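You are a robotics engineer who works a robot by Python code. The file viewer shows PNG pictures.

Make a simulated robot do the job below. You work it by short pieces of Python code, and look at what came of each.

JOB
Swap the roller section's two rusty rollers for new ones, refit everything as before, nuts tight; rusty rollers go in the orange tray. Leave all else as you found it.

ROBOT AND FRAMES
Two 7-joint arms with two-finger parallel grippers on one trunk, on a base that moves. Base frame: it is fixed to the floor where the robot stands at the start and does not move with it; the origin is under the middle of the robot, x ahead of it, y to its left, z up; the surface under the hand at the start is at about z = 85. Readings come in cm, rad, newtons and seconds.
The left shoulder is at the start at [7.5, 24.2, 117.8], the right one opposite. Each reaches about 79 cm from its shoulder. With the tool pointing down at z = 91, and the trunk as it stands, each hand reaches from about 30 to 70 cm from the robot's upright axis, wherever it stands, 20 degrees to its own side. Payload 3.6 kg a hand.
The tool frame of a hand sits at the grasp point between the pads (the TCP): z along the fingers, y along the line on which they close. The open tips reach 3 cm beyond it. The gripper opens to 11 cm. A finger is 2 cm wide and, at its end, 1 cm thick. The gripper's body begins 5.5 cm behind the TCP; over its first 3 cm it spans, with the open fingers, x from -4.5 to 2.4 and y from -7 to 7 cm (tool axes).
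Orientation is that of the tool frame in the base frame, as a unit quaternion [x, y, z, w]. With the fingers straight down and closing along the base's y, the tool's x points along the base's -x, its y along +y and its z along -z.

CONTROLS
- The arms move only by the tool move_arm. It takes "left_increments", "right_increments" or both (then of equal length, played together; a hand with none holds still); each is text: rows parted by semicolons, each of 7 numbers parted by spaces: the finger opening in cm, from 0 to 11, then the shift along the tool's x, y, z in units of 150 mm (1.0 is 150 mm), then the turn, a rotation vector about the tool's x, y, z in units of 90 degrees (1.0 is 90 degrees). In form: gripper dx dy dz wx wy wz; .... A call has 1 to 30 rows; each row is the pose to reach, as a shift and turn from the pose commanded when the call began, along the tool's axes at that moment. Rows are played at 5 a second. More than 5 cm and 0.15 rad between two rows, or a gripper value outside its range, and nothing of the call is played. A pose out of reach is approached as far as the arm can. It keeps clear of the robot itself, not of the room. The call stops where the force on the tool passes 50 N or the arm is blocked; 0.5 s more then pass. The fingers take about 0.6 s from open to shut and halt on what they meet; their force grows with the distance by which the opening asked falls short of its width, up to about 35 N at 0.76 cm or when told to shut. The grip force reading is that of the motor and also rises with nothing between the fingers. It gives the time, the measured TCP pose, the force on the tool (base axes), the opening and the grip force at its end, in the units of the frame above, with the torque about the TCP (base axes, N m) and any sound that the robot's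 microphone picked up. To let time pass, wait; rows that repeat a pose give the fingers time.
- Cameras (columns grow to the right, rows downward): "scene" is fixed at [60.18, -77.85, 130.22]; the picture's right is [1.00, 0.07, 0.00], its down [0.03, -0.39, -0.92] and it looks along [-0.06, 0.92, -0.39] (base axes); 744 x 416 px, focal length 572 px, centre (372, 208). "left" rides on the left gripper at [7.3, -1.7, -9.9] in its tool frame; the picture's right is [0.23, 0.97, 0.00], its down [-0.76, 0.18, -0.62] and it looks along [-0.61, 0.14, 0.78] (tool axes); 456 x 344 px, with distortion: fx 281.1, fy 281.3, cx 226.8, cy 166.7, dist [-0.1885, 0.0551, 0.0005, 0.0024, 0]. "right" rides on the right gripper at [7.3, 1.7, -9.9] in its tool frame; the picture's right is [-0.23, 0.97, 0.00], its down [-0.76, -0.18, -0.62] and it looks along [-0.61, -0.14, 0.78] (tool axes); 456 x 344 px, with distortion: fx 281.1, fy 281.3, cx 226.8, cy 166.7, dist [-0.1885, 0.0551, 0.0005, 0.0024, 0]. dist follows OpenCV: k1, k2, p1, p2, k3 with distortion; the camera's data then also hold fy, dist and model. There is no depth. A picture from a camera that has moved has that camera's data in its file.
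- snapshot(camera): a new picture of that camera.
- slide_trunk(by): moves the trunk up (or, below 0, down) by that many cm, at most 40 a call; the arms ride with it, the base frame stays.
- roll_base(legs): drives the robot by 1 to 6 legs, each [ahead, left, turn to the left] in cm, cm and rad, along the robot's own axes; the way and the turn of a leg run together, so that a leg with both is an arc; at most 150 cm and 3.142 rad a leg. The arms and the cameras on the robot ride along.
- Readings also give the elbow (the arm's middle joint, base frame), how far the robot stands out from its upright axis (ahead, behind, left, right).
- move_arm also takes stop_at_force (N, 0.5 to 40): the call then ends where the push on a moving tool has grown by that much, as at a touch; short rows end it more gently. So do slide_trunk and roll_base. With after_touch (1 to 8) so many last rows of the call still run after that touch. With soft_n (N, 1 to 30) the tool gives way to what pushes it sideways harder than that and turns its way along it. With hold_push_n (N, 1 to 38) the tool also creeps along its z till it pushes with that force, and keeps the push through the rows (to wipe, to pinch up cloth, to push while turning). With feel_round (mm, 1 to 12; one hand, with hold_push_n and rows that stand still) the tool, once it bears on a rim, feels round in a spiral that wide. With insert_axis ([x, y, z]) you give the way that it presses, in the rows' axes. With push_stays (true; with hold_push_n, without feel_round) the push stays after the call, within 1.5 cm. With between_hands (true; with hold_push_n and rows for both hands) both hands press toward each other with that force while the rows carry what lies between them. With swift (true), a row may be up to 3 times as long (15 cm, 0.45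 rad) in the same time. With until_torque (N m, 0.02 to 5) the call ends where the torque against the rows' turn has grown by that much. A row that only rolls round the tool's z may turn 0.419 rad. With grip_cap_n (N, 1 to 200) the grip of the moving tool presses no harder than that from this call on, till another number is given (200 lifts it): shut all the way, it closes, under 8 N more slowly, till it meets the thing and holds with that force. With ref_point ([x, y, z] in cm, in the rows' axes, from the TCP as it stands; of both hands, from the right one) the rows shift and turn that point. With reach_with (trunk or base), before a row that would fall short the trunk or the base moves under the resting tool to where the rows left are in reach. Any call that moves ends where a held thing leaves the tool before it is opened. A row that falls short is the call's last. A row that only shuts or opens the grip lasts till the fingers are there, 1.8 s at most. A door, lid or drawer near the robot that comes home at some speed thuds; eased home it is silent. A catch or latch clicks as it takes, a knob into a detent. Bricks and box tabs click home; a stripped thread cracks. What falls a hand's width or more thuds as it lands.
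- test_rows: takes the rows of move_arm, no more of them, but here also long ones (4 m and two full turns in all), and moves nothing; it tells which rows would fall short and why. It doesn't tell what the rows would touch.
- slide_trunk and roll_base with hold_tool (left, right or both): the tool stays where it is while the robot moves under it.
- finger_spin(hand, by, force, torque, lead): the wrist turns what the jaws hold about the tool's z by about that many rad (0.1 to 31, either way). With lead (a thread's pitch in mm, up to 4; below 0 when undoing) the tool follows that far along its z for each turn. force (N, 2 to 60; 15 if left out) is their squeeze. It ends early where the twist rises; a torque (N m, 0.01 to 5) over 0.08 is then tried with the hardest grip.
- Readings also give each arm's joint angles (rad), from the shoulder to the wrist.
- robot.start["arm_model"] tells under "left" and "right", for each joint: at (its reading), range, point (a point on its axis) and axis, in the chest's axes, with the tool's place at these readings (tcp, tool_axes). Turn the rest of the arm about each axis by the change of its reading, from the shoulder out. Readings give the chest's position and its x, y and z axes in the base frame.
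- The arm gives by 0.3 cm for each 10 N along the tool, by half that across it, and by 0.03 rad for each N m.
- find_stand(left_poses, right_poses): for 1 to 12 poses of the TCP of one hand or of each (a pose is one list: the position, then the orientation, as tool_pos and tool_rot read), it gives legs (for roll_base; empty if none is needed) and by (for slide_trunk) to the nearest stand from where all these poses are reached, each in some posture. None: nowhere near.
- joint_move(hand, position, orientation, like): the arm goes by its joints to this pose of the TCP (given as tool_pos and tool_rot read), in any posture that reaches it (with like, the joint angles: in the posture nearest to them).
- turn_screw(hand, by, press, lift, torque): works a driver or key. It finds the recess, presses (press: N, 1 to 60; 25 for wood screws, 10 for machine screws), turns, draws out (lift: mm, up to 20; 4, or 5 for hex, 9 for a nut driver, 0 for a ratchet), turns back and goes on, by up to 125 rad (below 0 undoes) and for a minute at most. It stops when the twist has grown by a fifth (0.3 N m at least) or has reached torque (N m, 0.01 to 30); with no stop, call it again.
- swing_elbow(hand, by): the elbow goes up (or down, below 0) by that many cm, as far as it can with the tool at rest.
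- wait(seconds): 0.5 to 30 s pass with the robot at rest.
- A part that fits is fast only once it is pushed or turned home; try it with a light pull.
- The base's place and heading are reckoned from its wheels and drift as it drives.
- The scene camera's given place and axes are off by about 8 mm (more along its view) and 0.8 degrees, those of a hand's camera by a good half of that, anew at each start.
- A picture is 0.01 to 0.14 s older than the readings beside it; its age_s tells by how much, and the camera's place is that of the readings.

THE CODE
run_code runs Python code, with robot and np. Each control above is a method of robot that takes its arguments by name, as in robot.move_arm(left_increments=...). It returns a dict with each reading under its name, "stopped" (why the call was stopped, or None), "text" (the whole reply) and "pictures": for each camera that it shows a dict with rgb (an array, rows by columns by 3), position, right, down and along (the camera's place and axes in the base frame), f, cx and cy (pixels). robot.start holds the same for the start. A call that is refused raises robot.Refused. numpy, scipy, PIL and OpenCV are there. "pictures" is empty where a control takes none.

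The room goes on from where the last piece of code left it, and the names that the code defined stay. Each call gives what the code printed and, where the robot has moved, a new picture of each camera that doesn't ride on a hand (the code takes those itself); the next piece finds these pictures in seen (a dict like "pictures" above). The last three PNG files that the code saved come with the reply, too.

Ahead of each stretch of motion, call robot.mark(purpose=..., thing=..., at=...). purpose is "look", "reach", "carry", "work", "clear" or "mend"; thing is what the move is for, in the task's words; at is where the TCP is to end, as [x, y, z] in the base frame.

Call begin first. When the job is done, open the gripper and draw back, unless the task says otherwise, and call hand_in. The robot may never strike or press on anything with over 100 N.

Request:
begin()

```text
The code runs in /workdir/runs/start0.
time: 0.0
left_tool_pos: [43.75, 31.25, 119.34]
left_tool_rot: [-0.001, 1.0, 0.001, 0.0]
left_contact_force: [-0.1, -0.5, -0.9]
left_moment: [0.05, 0.0, 0.01]
left_gripper_width: 11.0
left_finger_force: 0.0
left_joint angles: [2.447, 0.998, -1.843, 1.78, 2.861, -2.3, 1.63]
left_elbow: [22.59, 49.03, 129.79]
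right_tool_pos: [40.85, -6.08, 112.99]
right_tool_rot: [0.0, 1.0, 0.0, 0.0]
right_contact_force: [0.2, 0.2, -0.6]
right_moment: [-0.01, 0.01, 0.04]
right_gripper_width: 10.98
right_finger_force: 0.0
right_joint angles: [2.231, 0.415, -1.686, 1.866, -1.691, 1.855, -2.316]
right_elbow: [33.86, -34.26, 131.71]
trunk travel left (down, up): [-29.4, 46.9]
robot x, y, heading: [0.29, -0.31, -0.001]
stands out: [49.1, 27.0, 56.1, 39.9]
chest position: [5.68, -0.05, 118.06]
chest axes: [[0.9882, 0.0, -0.1534], [0.0, 1.0, -0.0001], [0.1534, 0.0001, 0.9882]]
at 0 s; pictures: scene
```

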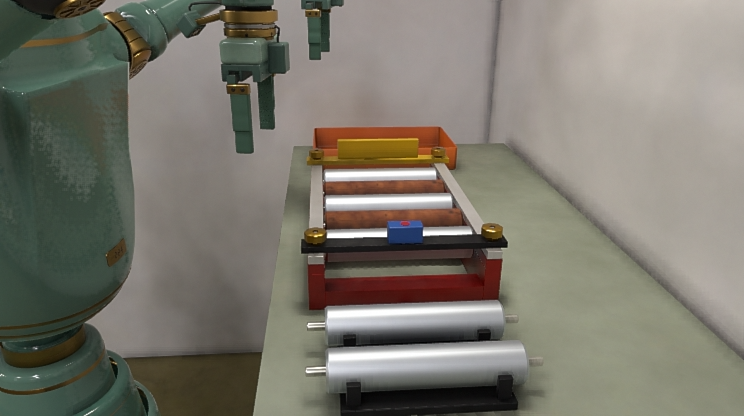

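```python
from PIL import Image
import cv2, json
print(robot.start.keys())
def save(p,name,s=2):
    im=Image.fromarray(p['rgb']); im=im.resize((im.width*s,im.height*s),Image.LANCZOS); im.save(name)
P={}
for c in ['scene','left','right']:
    r=robot.snapshot(camera=c)
    p=r['pictures'][c]; P[c]=p
    print(c,{k:v for k,v in p.items() if k!='rgb'})
    save(p,c+'.png',2 if c=='scene' else 3)
print(robot.start['arm_model'])
```

```text
dict_keys(['stopped', 'text', 'time', 'left_tool_pos', 'left_tool_rot', 'left_contact_force', 'left_moment', 'left_gripper_width', 'left_finger_force', 'left_joint angles', 'left_elbow', 'right_tool_pos', 'right_tool_rot', 'right_contact_force', 'right_moment', 'right_gripper_width', 'right_finger_force', 'right_joint angles', 'right_elbow', 'trunk travel left (down, up)', 'robot x, y, heading', 'stands out', 'chest position', 'chest axes', 'pictures', 'arm_model'])
scene {'position': array([ 60.18, -77.85, 130.22]), 'right': array([0.9978, 0.0664, 0.    ]), 'down': array([ 0.0259, -0.3885, -0.9211]), 'along': array([-0.0612,  0.9191, -0.3894]), 'f': 571.5, 'cx': 372.0, 'cy': 208.0, 'age_s': 0.09}
left {'position': array([ 36.46,  29.52, 129.28]), 'right': array([-2.291e-01,  9.734e-01, -4.000e-04]), 'down': array([0.7608, 0.1793, 0.6237]), 'along': array([ 0.6072,  0.1426, -0.7816]), 'f': 281.1, 'cx': 226.8, 'cy': 166.7, 'fy': 281.3, 'dist': array([-0.1885,  0.0551,  0.0005,  0.0024,  0.    ]), 'model': 'radial', 'age_s': 0.072}
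right {'position': array([ 33.49,  -4.32, 122.96]), 'right': array([0.2285, 0.9735, 0.0012]), 'down': array([ 0.7612, -0.1794,  0.6232]), 'along': array([ 0.6069, -0.1416, -0.7821]), 'f': 281.1, 'cx': 226.8, 'cy': 166.7, 'fy': 281.3, 'dist': array([-0.1885,  0.0551,  0.0005,  0.0024,  0.    ]), 'model': 'radial', 'age_s': 0.098}
{'left': {'at': [2.44678, 0.99815, -1.84377, 1.78111, 2.8599, -2.30052, 1.62926], 'range': [[-1.15192, 2.96706], [-0.40143, 2.56563], [-2.56563, 2.56563], [0.03491, 2.51327], [-2.86234, 2.86234], [-2.86234, 2.86234], [-3.00197, 3.00197]], 'point': [[1.93, 17.35, 0.02], [1.93, 24.16, 0.02], [5.18, 32.02, 3.92], [14.87, 48.86, 14.33], [22.16, 44.62, 19.04], [34.63, 31.19, 25.94], [35.48, 31.19, 20.51]], 'axis': [[0.0, -1.0, -0.0001], [-0.7685, -0.0001, 0.6399], [-0.3467, -0.8404, -0.4165], [0.5951, 0.1461, -0.7903], [-0.6367, 0.6857, -0.3526], [-0.9315, 0.0498, 0.3604], [-0.1547, 0.0002, 0.988]], 'slides': [False, False, False, False, False, False, False], 'tcp': [37.57, 31.18, 7.17], 'tool_axes': [[-0.988, -0.0011, -0.1547], [-0.0011, 1.0, -0.0004], [0.1547, -0.0002, -0.988]]}, 'right': {'at': [2.23018, 0.41469, -1.68564, 1.86593, -1.6907, 1.85581, -2.31535], 'range': [[-1.15192, 2.96706], [-0.40143, 2.56563], [-2.56563, 2.56563], [0.03491, 2.51327], [-2.86234, 2.86234], [-2.86234, 2.86234], [-3.00197, 3.00197]], 'point': [[1.93, -17.38, 0.02], [1.93, -24.18, 0.02], [8.7, -27.96, 5.27], [25.62, -34.1, 17.97], [29.44, -25.36, 19.53], [32.56, -6.03, 19.24], [33.4, -6.03, 13.8]], 'axis': [[0.0, -1.0, -0.0001], [0.613, 0.0001, -0.7901], [0.7231, -0.4029, 0.561], [-0.5725, 0.1048, 0.8132], [0.1594, 0.9871, -0.015], [-0.5525, 0.5869, -0.5919], [0.1534, 0.0001, -0.9882]], 'slides': [False, False, False, False, False, False, False], 'tcp': [35.47, -6.03,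 0.46], 'tool_axes': [[-0.9882, 0.0001, -0.1534], [0.0001, 1.0, 0.0001], [0.1534, 0.0001, -0.9882]]}}
at 0 s; pictures: scene.png, left.png, right.png
```

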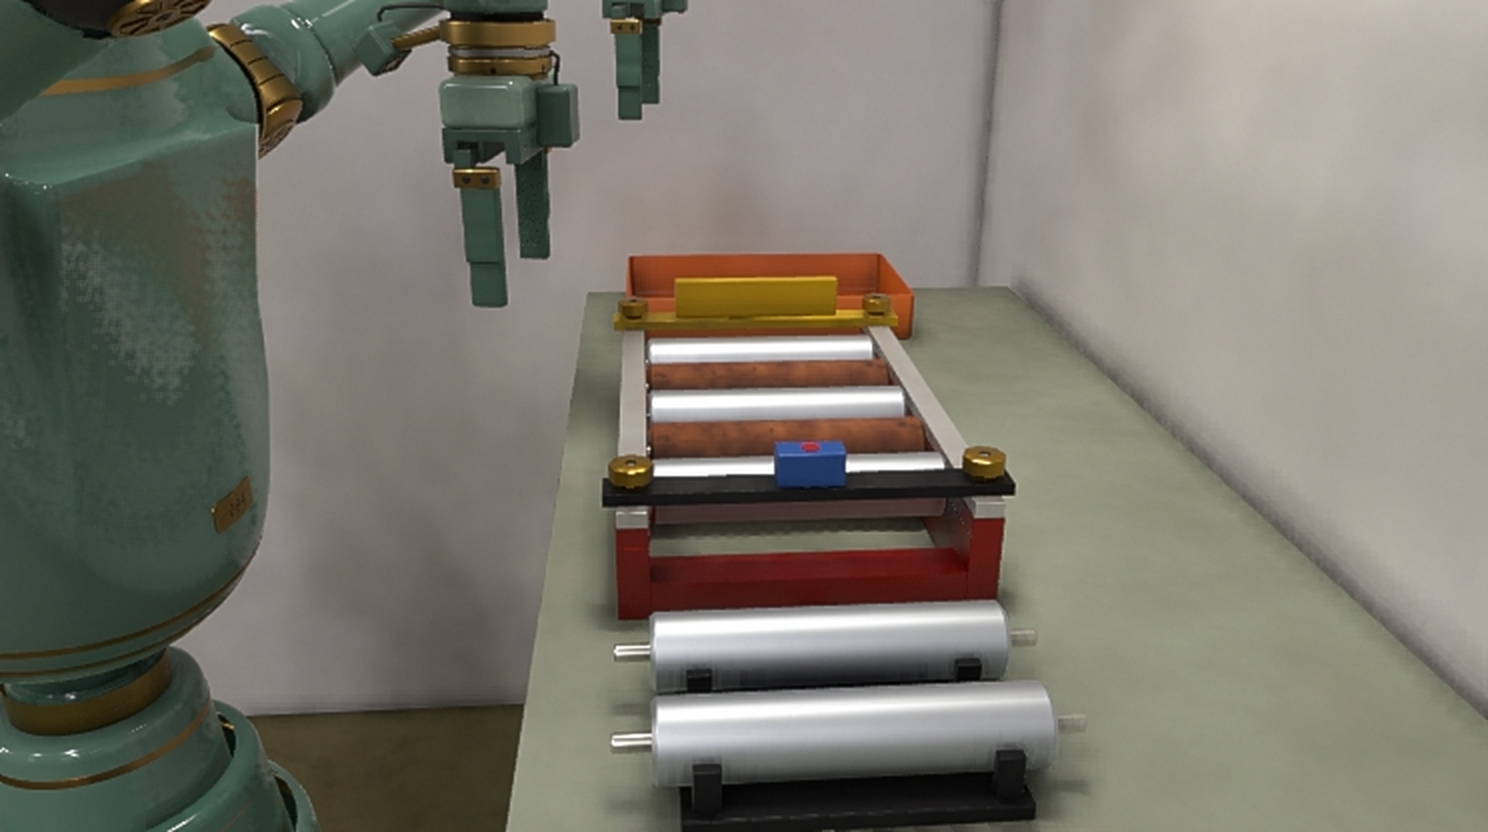

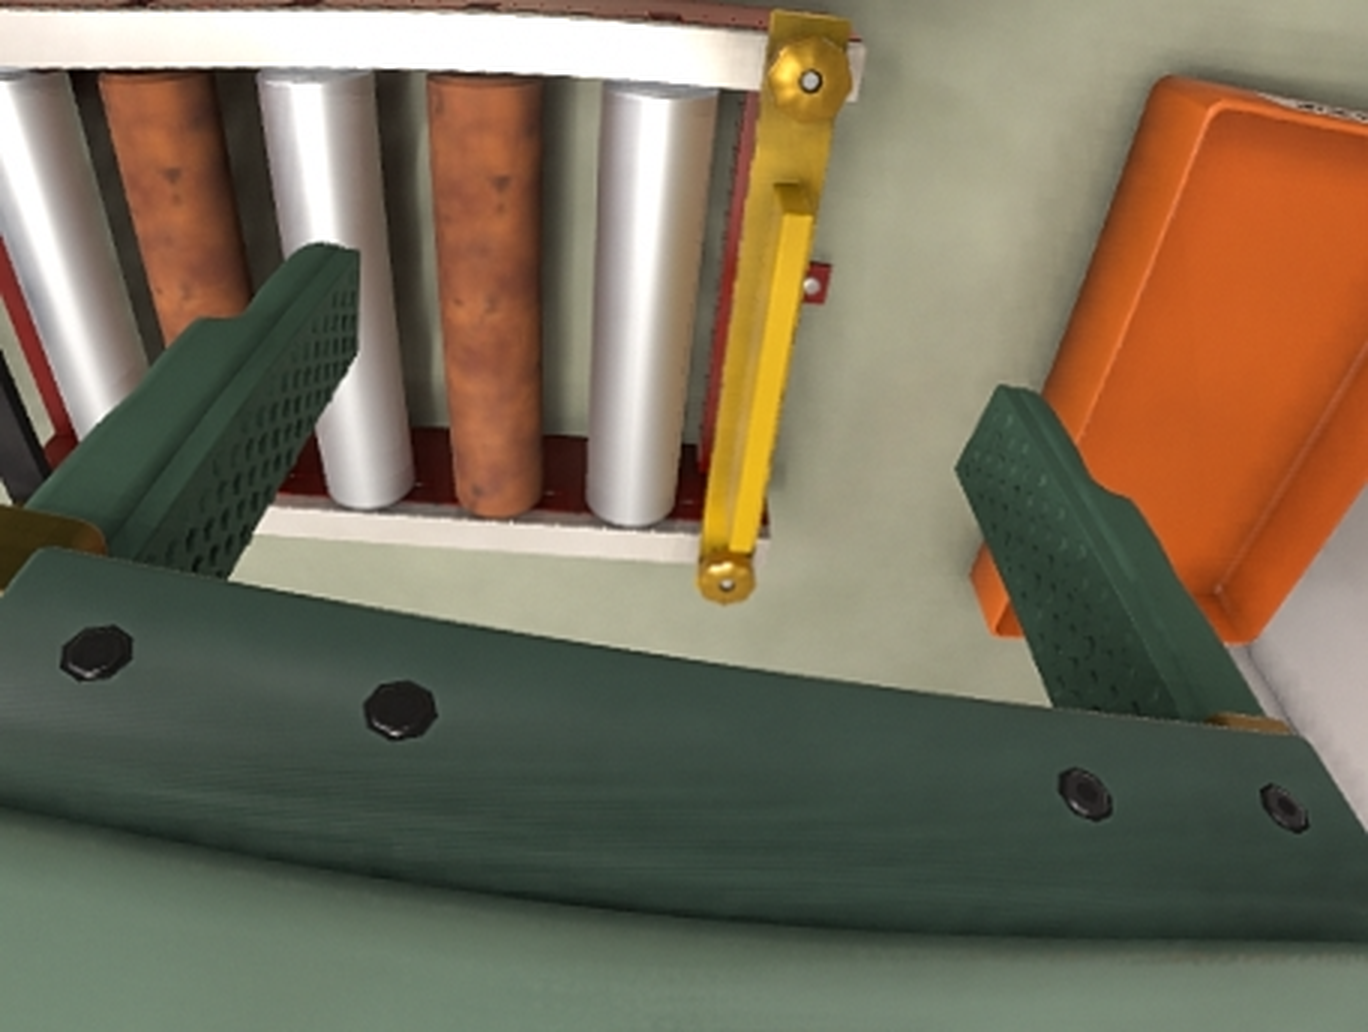

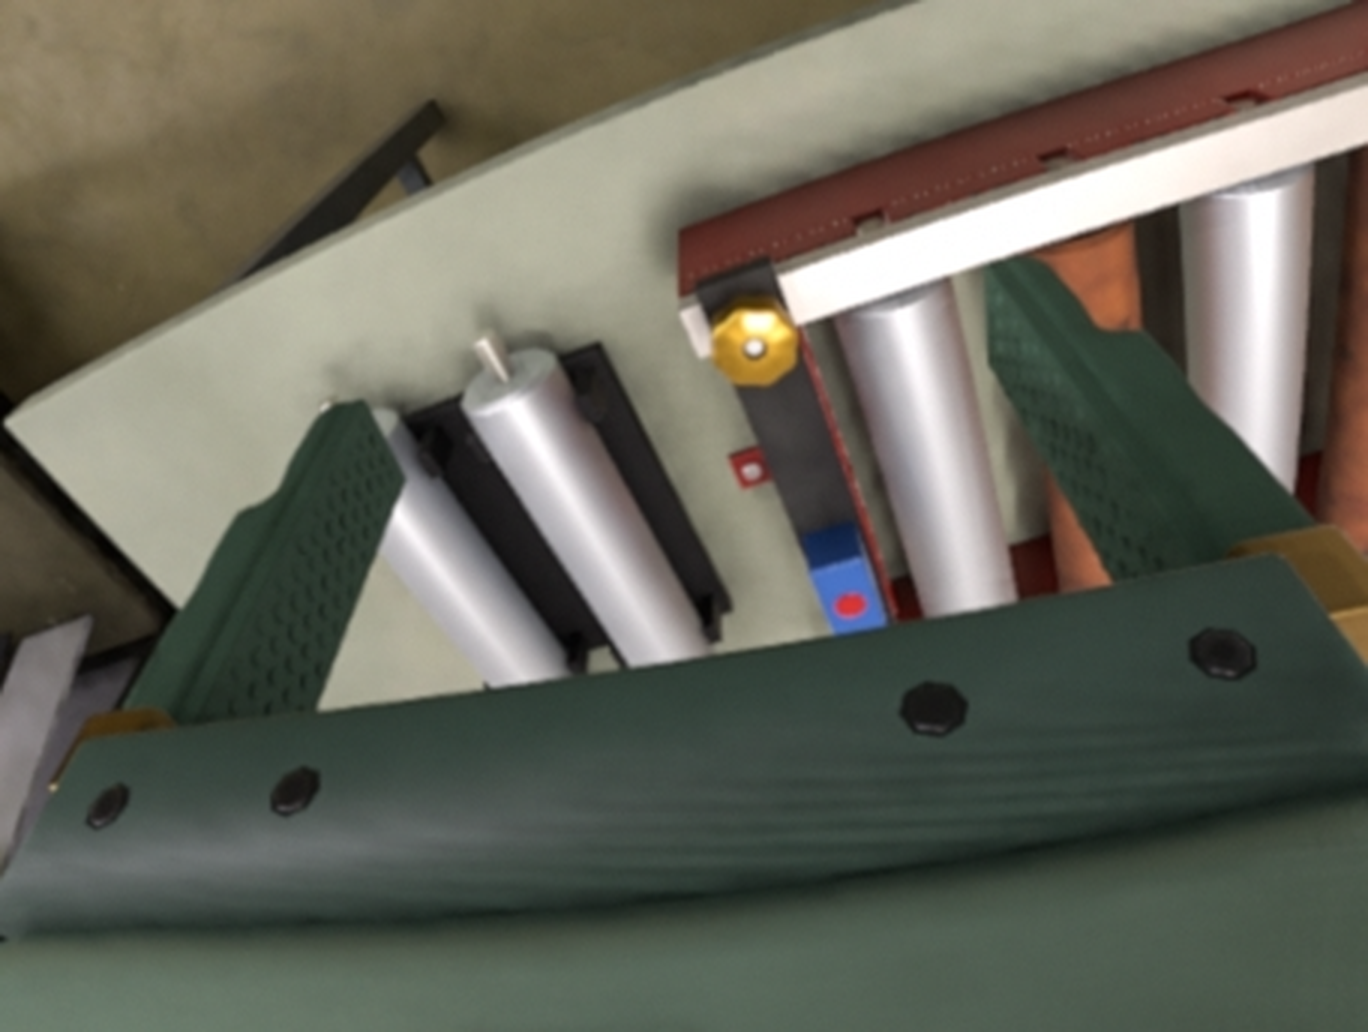

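```python
from scipy.spatial.transform import Rotation as R, Slerp
def crop(p,box,name,s=6,grid=10):
    x0,y0,x1,y1=box
    im=Image.fromarray(p['rgb']).crop(box).resize(((x1-x0)*s,(y1-y0)*s),Image.BICUBIC)
    from PIL import ImageDraw
    d=ImageDraw.Draw(im)
    if grid:
        for x in range((x0//grid+1)*grid,x1,grid):
            X=(x-x0+0.5)*s; d.line([(X,0),(X,7)],fill=(0,255,255)); 
            if x%(2*grid)==0: d.text((X-8,8),str(x),fill=(0,255,255))
        for y in range((y0//grid+1)*grid,y1,grid):
            Y=(y-y0+0.5)*s; d.line([(0,Y),(7,Y)],fill=(0,255,255)); 
            if y%(2*grid)==0 or True: d.text((9,Y-5),str(y),fill=(0,255,255))
    im.save(name)
def ray(p,u,v):
    if 'dist' in p:
        K=np.array([[p['f'],0,p['cx']],[0,p['fy'],p['cy']],[0,0,1]])
        xy=cv2.undistortPointsIter(np.array([[[u,v]]],float),K,np.array(p['dist']),None,None,(cv2.TERM_CRITERIA_COUNT|cv2.TERM_CRITERIA_EPS,100,1e-9))[0,0]
    else: xy=((u-p['cx'])/p['f'],(v-p['cy'])/p['f'])
    d=np.array(p['along'])+xy[0]*np.array(p['right'])+xy[1]*np.array(p['down'])
    return np.array(p['position']),d/np.linalg.norm(d)
def onz(p,u,v,z):
    o,d=ray(p,u,v); return o+d*(z-o[2])/d[2]
def proj(p,X):
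    X=np.array(X,float)-p['position']; z=X@p['along']; x=X@p['right']/z; y=X@p['down']/z
    if 'dist' in p:
        k1,k2,p1,p2,k3=p['dist']; r2=x*x+y*y; k=1+k1*r2+k2*r2*r2+k3*r2**3
        x,y=x*k+2*p1*x*y+p2*(r2+2*x*x), y*k+p1*(r2+2*y*y)+2*p2*x*y
        return np.array([p['cx']+p['f']*x,p['cy']+p['fy']*y]).T
    return np.array([p['cx']+p['f']*x,p['cy']+p['f']*y]).T
def tri(obs):
    A=np.zeros((3,3));b=np.zeros(3)
    for p,u,v in obs:
        o,d=ray(p,u,v);M=np.eye(3)-np.outer(d,d);A+=M;b+=M@o
    X=np.linalg.solve(A,b)
    return X,[np.round(proj(p,X)-[u,v],1) for p,u,v in obs]
np.set_printoptions(precision=2,suppress=True,linewidth=160)
crop(P['scene'],(290,190,530,330),'a.png',6)
crop(P['scene'],(290,115,480,215),'b.png',8)
crop(P['scene'],(290,285,560,416),'c.png',5)
```

```text
at 0 s; pictures: a.png, b.png, c.png
```

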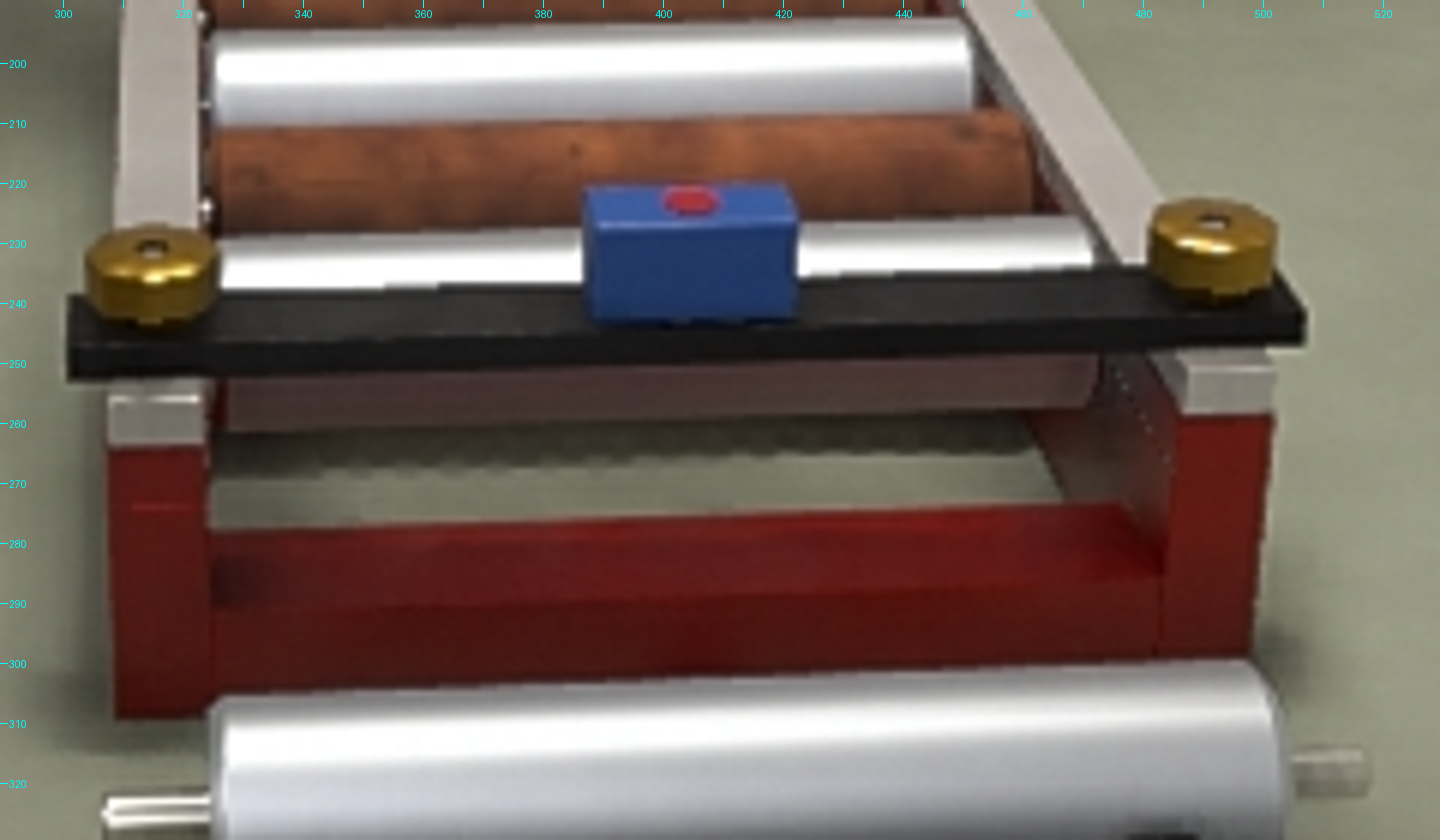

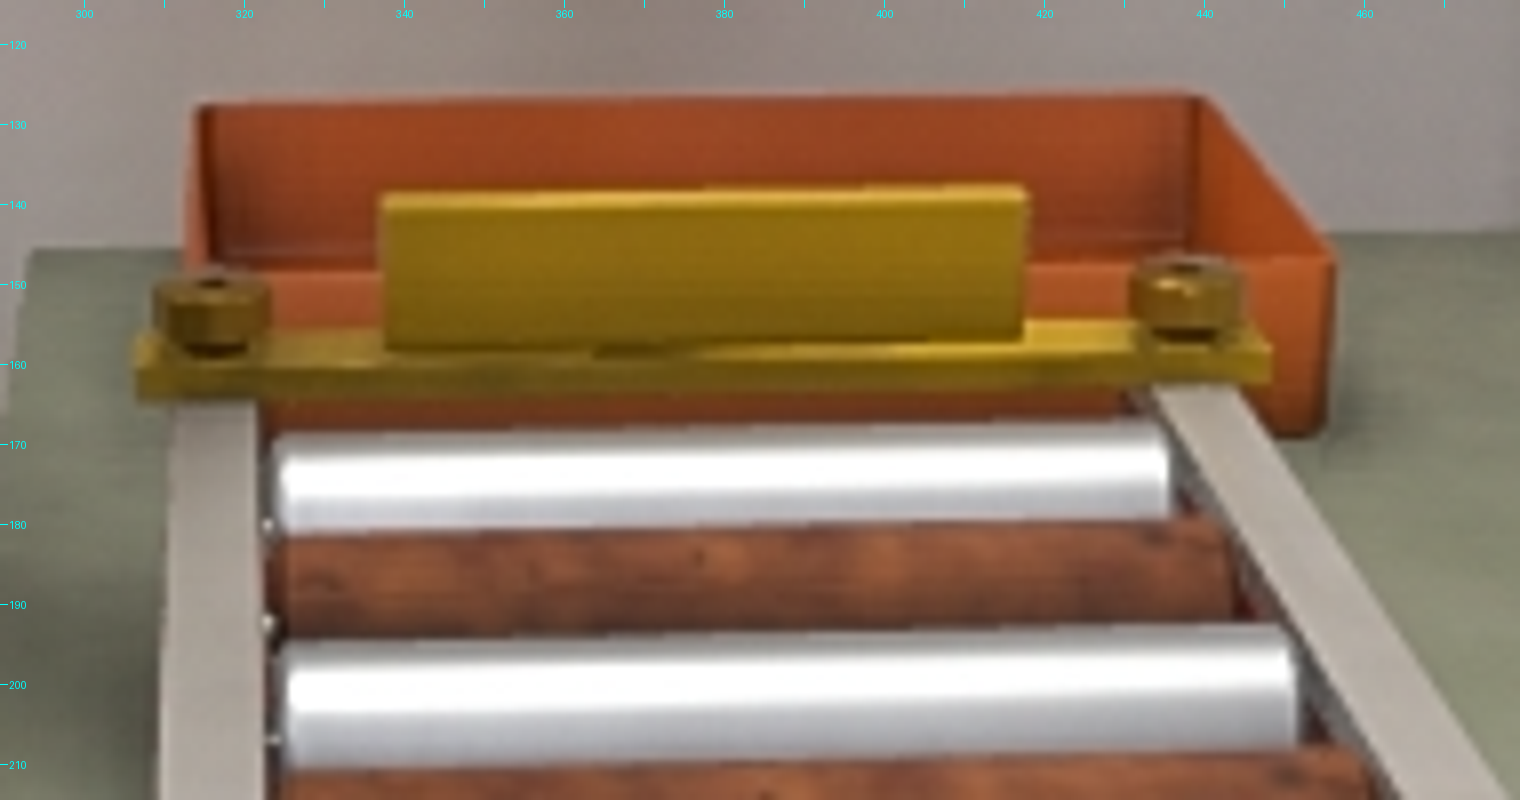

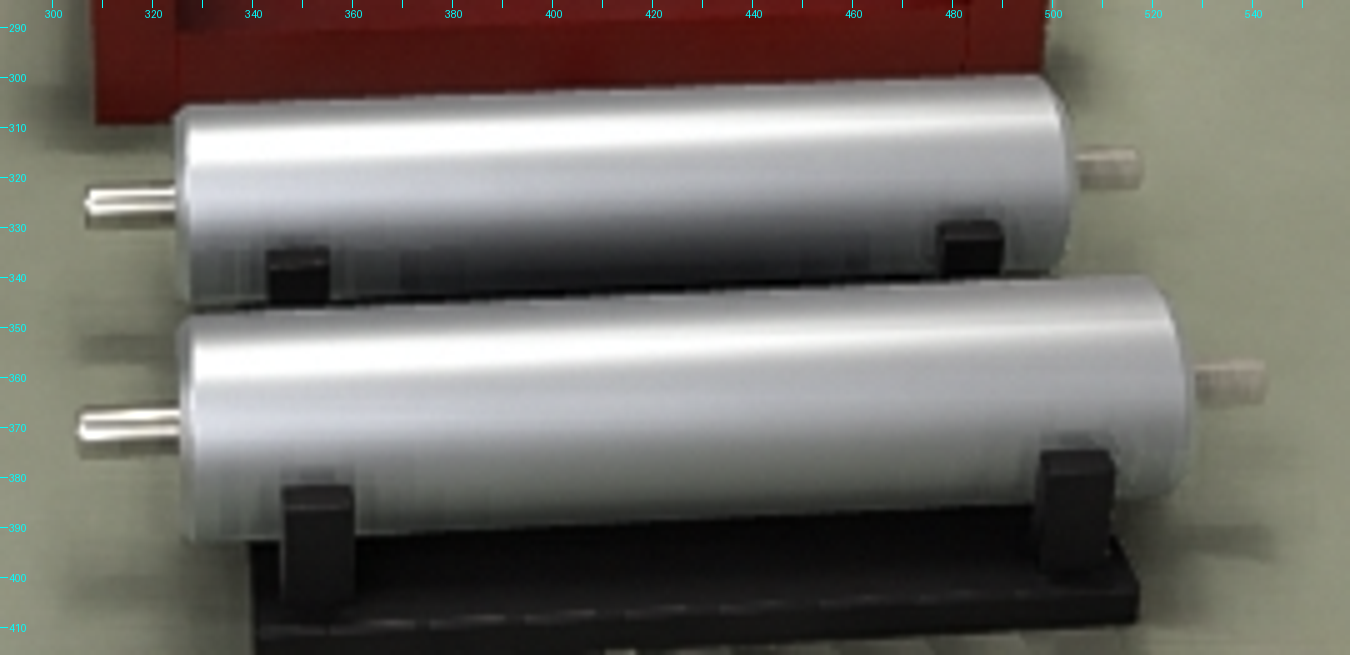

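```python
crop(P['left'],(190,0,330,110),'a.png',10)
crop(P['left'],(170,120,310,220),'b.png',10)
crop(P['right'],(200,50,340,160),'c.png',10)
```

```text
at 0 s; pictures: a.png, b.png, c.png
```

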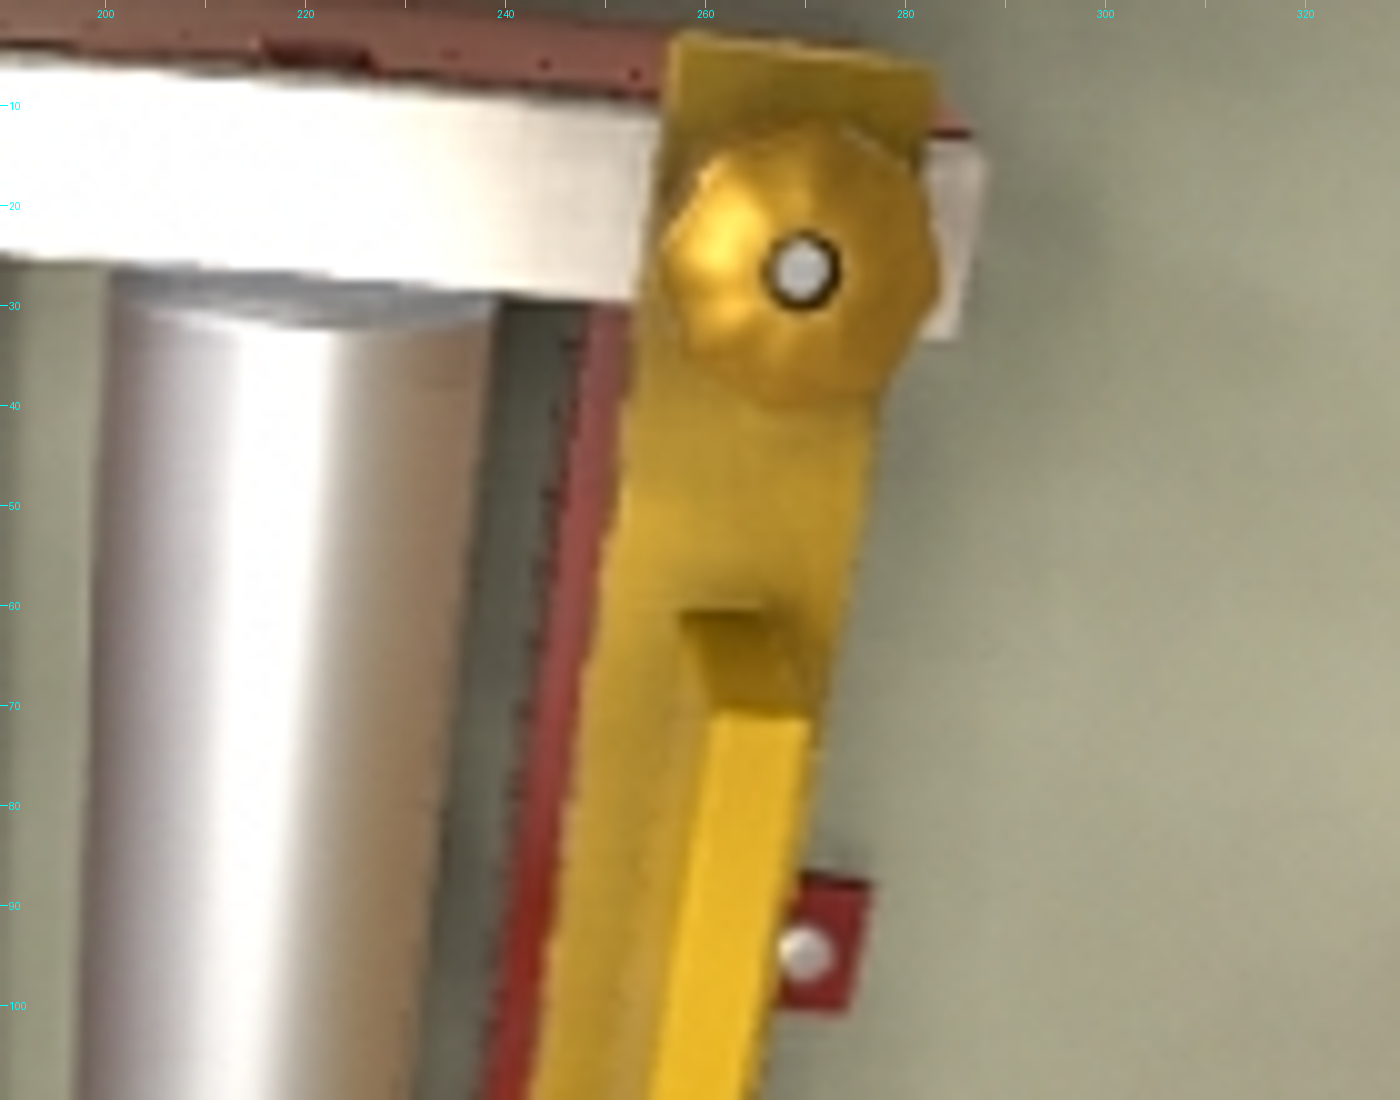

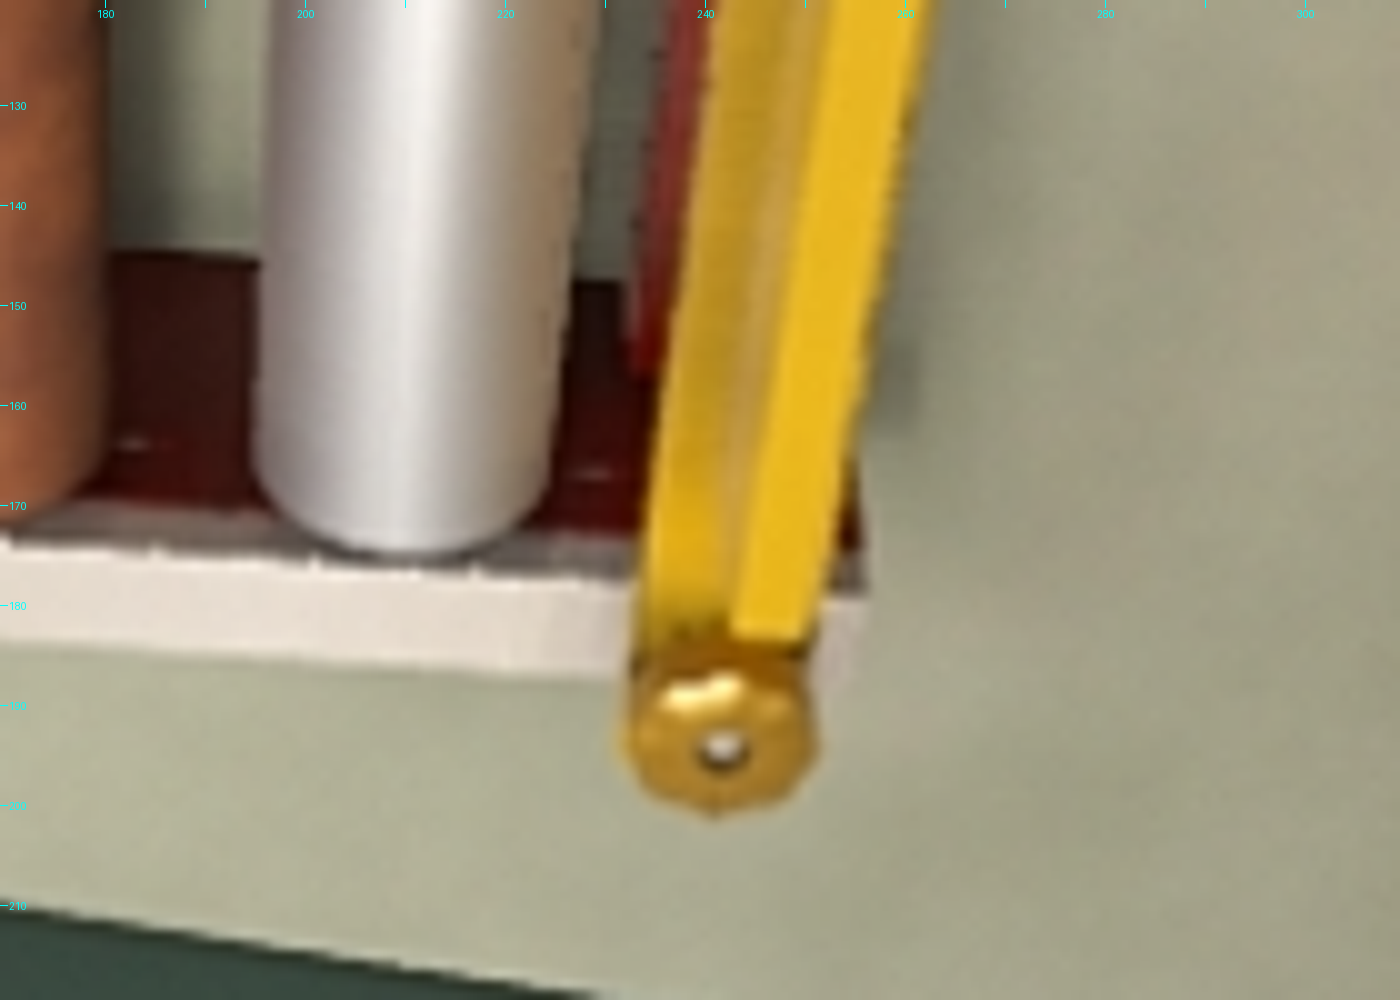

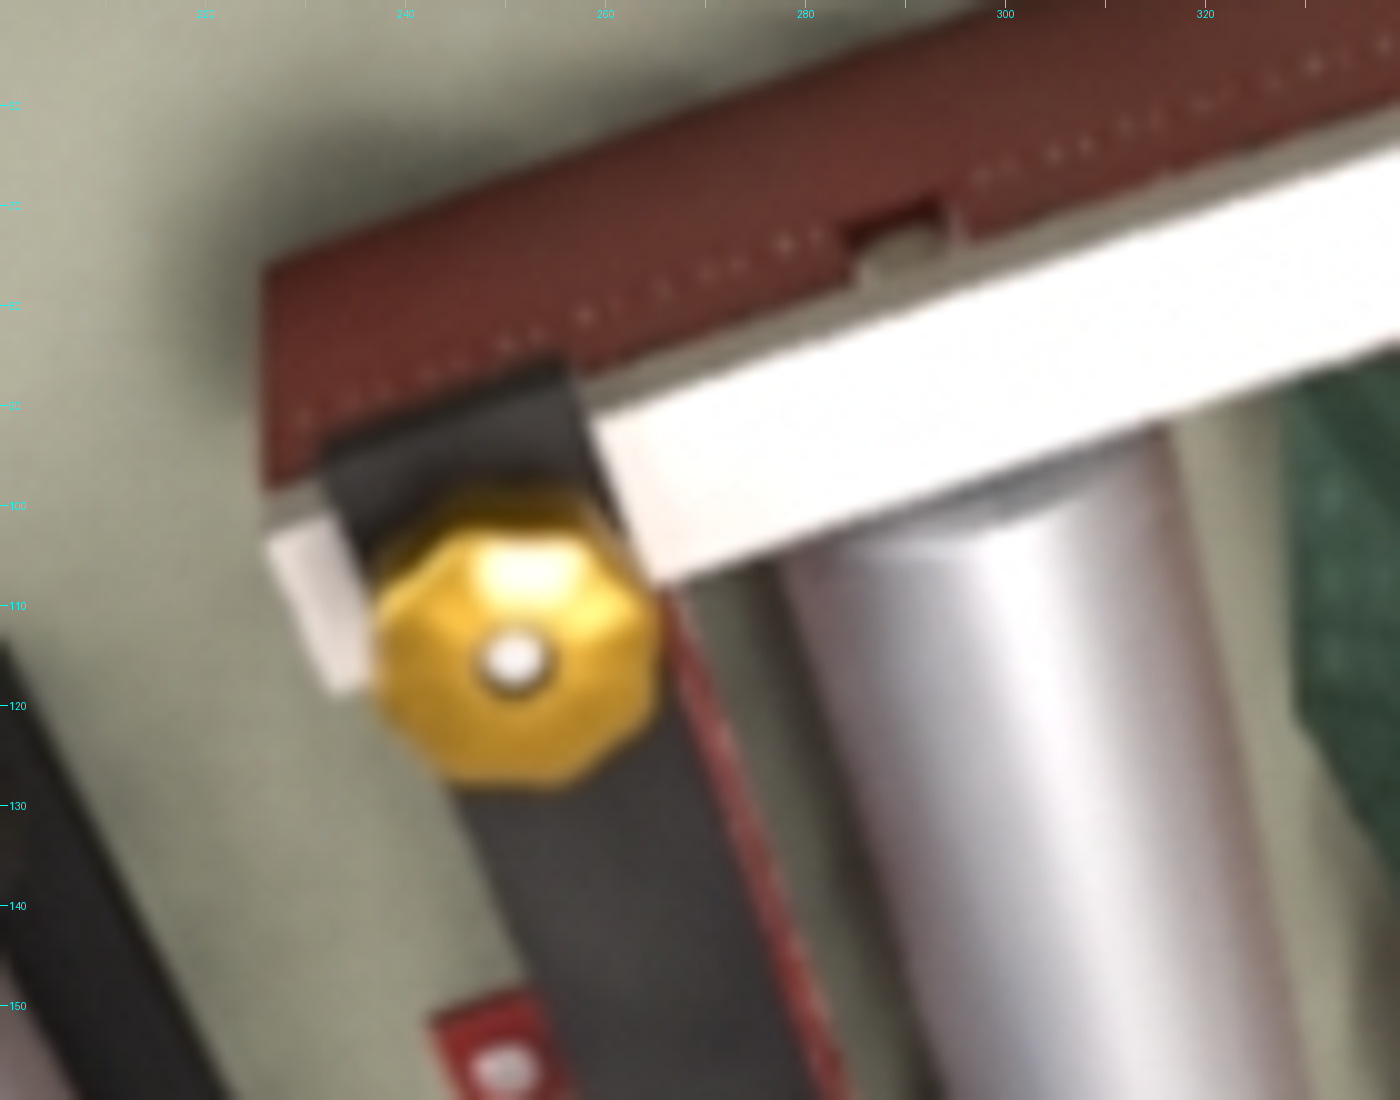

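```python
S,L,Rr=P['scene'],P['left'],P['right']
print('nut near-left',tri([(S,316,149.7),(L,269.6,26.5)]))
print('nut far-left',tri([(S,437.7,147.7),(L,241.7,194.5)]))
print('nut near-right',tri([(S,315,230.7),(Rr,250.8,115.7)]))
print('keeper near right end outer top',tri([(S,307.5,255.5),(Rr,226,103.8)]))
print('keeper near right end inner top',tri([(S,323,255.2),(Rr,233,119)]))
print('frame bottom corner',tri([(S,308.5,309),(Rr,225.7,76.5)]))
print('sensor red',tri([(S,404.5,222.8),(Rr,283.3,201.5)]))
print('axle new1 tip',tri([(S,306.5,325.5),(Rr,160.5,113.5)]))
print('yellow plate top near',tri([(S,337.3,139.5),(L,265.5,71)]))
print('yellow plate top far',tri([(S,417.7,138.2),(L,246.5,183.3)]))
for z in [95,95.5,96,96.5]:
    print(z,[onz(S,*uv,z) for uv in [(315,230.7),(492,226.3),(316,149.7),(437.7,147.7)]])
```

```text
nut near-left (array([41.31, 35.7 , 95.1 ]), [array([ 1.9, -0.4]), array([ 0.2, -3.6])])
nut far-left (array([66.87, 39.17, 95.48]), [array([ 2.7, -2.7]), array([-0.1, -4.8])])
nut near-right (array([47.66, -5.24, 96.02]), [array([ 2.8, -1.7]), array([-2.3, -3.7])])
keeper near right end outer top (array([46.94, -7.8 , 93.36]), [array([ 3. , -1.6]), array([-2.3, -3.4])])
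keeper near right end inner top (array([49.06, -7.46, 93.33]), [array([ 3. , -1.8]), array([-2.2, -3.4])])
frame bottom corner (array([46.8 , -7.88, 84.68]), [array([ 3.5, -1.6]), array([-2.2, -3.3])])
sensor red (array([60.26, -3.3 , 96.98]), [array([ 2.8, -3.2]), array([-2.3, -4.1])])
axle new1 tip (array([ 48.38, -17.5 ,  88.51]), [array([ 4.2, -1.8]), array([-2.5, -3.4])])
yellow plate top near (array([45.84, 36.32, 97.3 ]), [array([ 2.3, -0.9]), array([ 0.1, -4.5])])
yellow plate top far (array([62.57, 38.67, 97.57]), [array([ 2.6, -2.4]), array([-0.1, -5. ])])
95 [array([46.98, -3.68, 95.  ]), array([72.72, -0.45, 95.  ]), array([40.91, 35.67, 95.  ]), array([66.3 , 38.79, 95.  ])]
95.5 [array([47.16, -4.74, 95.5 ]), array([72.54, -1.55, 95.5 ]), array([41.19, 34.06, 95.5 ]), array([66.21, 37.13, 95.5 ])]
96 [array([47.35, -5.79, 96.  ]), array([72.36, -2.64, 96.  ]), array([41.46, 32.44, 96.  ]), array([66.13, 35.48, 96.  ])]
96.5 [array([47.54, -6.84, 96.5 ]), array([72.19, -3.74, 96.5 ]), array([41.73, 30.83, 96.5 ]), array([66.04, 33.82, 96.5 ])]
at 0 s; pictures: none, as the robot has not moved
```

```python
from PIL import ImageDraw
def ortho(p,z,xr,yr,name=None,s=10,fr=None,step=5):
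    # top view: picture up = +x (or a), picture left = +y (or b)
    xs=np.arange(xr[1],xr[0],-1/s); ys=np.arange(yr[1],yr[0],-1/s)
    X,Y=np.meshgrid(xs,ys,indexing='ij')
    pts=np.stack([X.ravel(),Y.ravel(),np.full(X.size,z)],1)
    if fr is not None: pts=fr(pts)
    uv=proj(p,pts).astype(np.float32)
    d=pts-p['position']; dz=d@p['along']; rr=np.linalg.norm(d,axis=1)
    uv[dz<0.6*rr]=-10
    im=cv2.remap(p['rgb'],uv[:,0].reshape(X.shape),uv[:,1].reshape(X.shape),cv2.INTER_CUBIC)
    im=Image.fromarray(im); dr=ImageDraw.Draw(im,'RGBA')
    for x in np.arange(np.ceil(xr[0]/step)*step,xr[1],step):
        yy=(xr[1]-x)*s; dr.line([(0,yy),(im.width,yy)],fill=(0,255,255,70)); dr.text((2,yy),'%g'%x,fill=(0,255,255,255))
    for y in np.arange(np.ceil(yr[0]/step)*step,yr[1],step):
        xx=(yr[1]-y)*s; dr.line([(xx,0),(xx,im.height)],fill=(0,255,255,70)); dr.text((xx+2,2),'%g'%y,fill=(0,255,255,255))
    if name: im.save(name)
    return im
ortho(S,85,(20,120),(-50,100),'a.png',9)
ortho(L,85,(20,100),(-20,90),'b.png',11)
ortho(Rr,85,(20,100),(-70,40),'c.png',11)
```

```text
at 0 s; pictures: a.png, b.png, c.png
```

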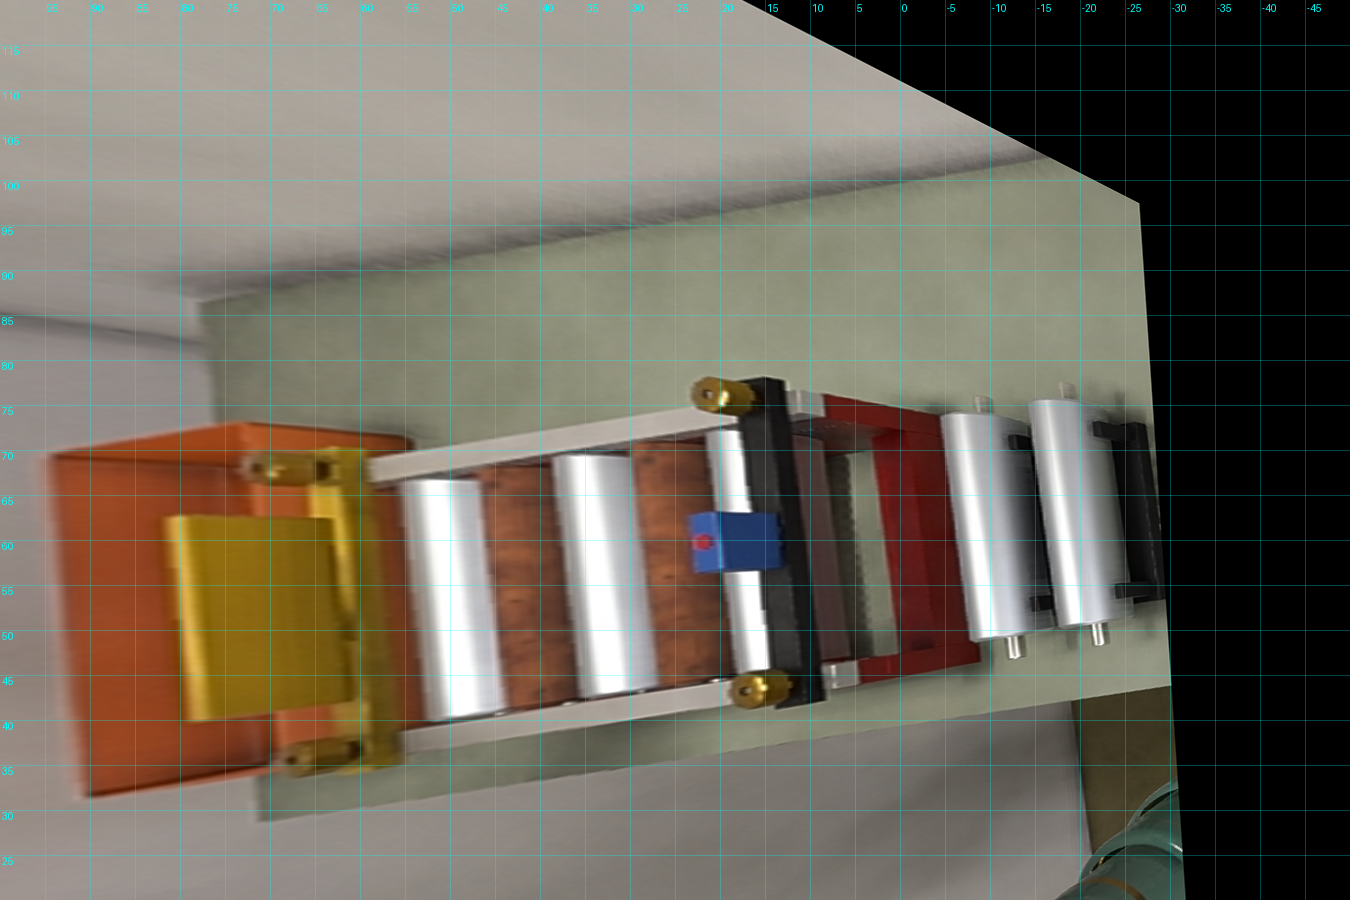

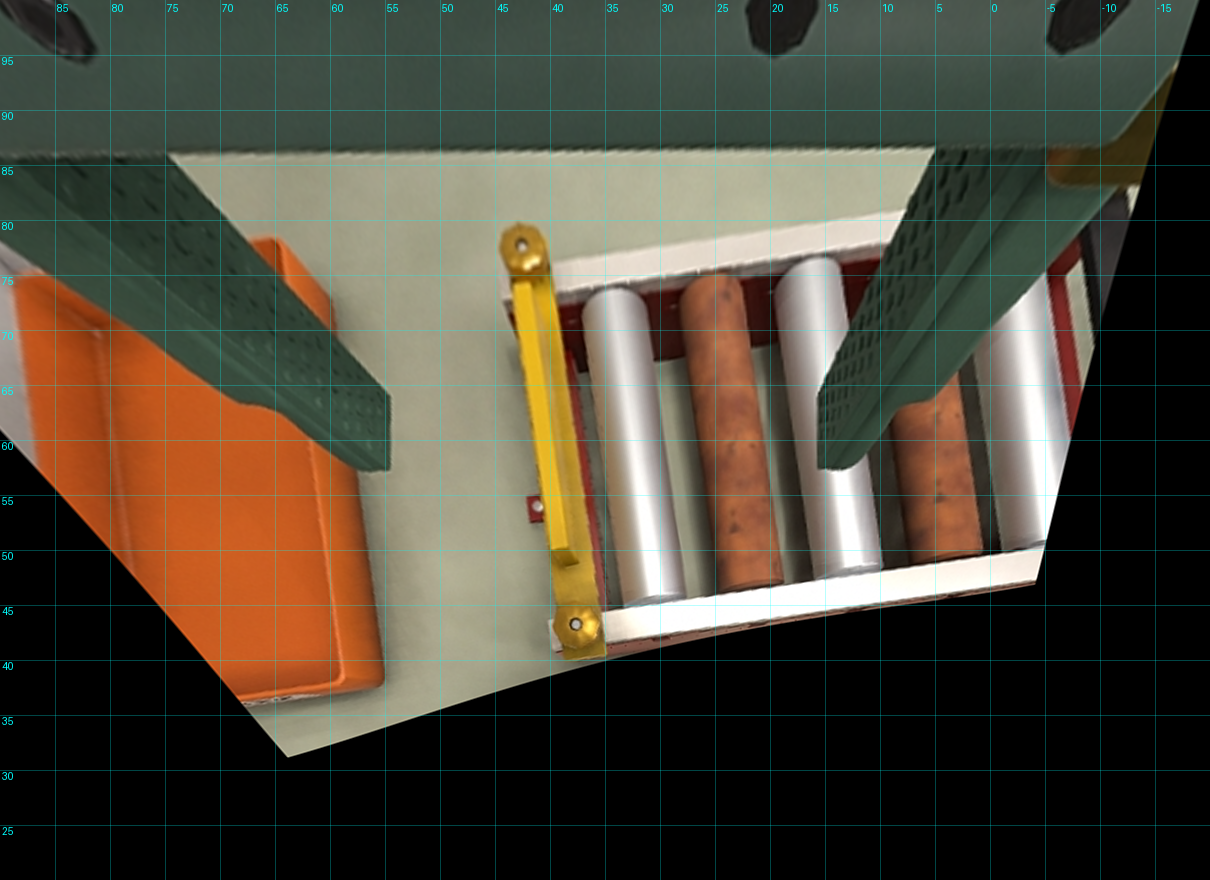

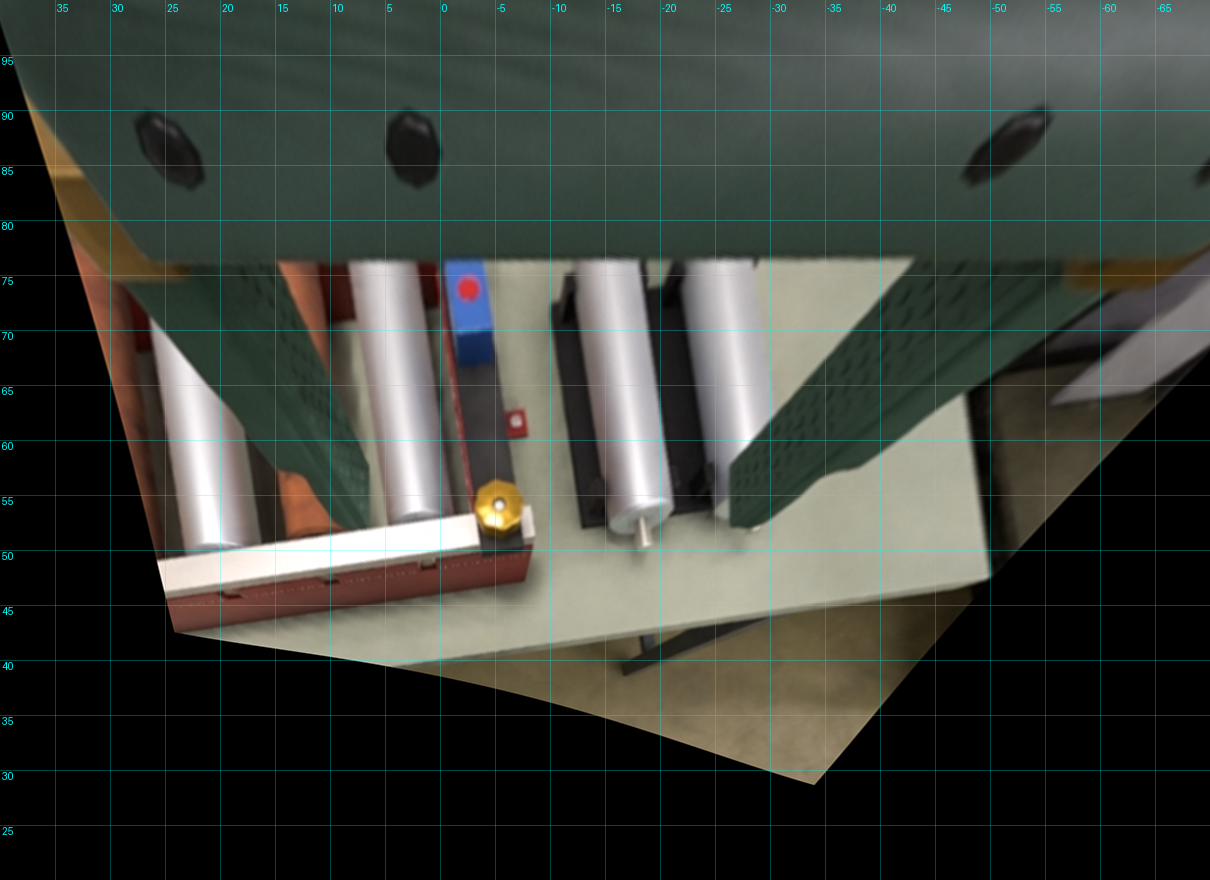

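```python
st=robot.start
def pose(r,h): return np.array(r[h+'_tool_pos'],float),R.from_quat(r[h+'_tool_rot'])
for h,p in [('left',L),('right',Rr)]:
    t,Q=pose(st,h)
    for sy in (-1,1):
        for sx in (-1,1):
            print(h,sx,sy,proj(p,t+Q.apply([sx*1,sy*5.5,3])),proj(S,t+Q.apply([sx*1,sy*5.5,3])),proj(S,t+Q.apply([sx*1,sy*6.5,3])))
def two(p,b1,b2,name,s=10):
    crop(p,b1,'t1.png',s);crop(p,b2,'t2.png',s)
    a,b=Image.open('t1.png'),Image.open('t2.png')
    im=Image.new('RGB',(a.width+b.width+10,max(a.height,b.height)));im.paste(a,(0,0));im.paste(b,(a.width+10,0));a.close();b.close()
    import os; os.remove('t1.png');os.remove('t2.png'); im.save(name)
two(L,(70,70,140,140),(305,115,375,185),'a.png')
two(Rr,(85,120,155,190),(315,75,385,145),'b.png')
two(S,(220,95,290,165),(290,10,360,80),'c.png')
print(st['left_tool_pos'],st['left_tool_rot'],st['left_joint angles'],st['chest axes'])
print(onz(Rr,145,35,3),onz(Rr,80,92,3))
```

```text
left -1 -1 [123.59 121.4 ] [324.15  51.28] [323.34  52.06]
left 1 -1 [124.56  87.26] [312.99  51.18] [312.08  51.96]
left -1 1 [314.95 158.72] [332.1   43.48] [332.75  42.84]
left 1 1 [329.53 130.29] [321.94  43.4 ] [322.68  42.76]
right -1 -1 [139.17 159.64] [258.45 145.98] [256.39 148.37]
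right 1 -1 [124.8  131.53] [242.37 145.66] [240.09 148.05]
right -1 1 [329.83 122.25] [278.02 123.29] [279.55 121.51]
right 1 1 [328.84  88.18] [263.93 123.05] [265.62 121.28]
[43.75, 31.25, 119.34] [-0.001, 1.0, 0.001, 0.0] [2.447, 0.998, -1.843, 1.78, 2.861, -2.3, 1.63] [[0.9882, 0.0, -0.1534], [0.0, 1.0, -0.0001], [0.1534, 0.0001, 0.9882]]
[ 50.66 -43.23   3.  ] [ 66.1  -83.93   3.  ]
at 0 s; pictures: a.png, b.png, c.png
```

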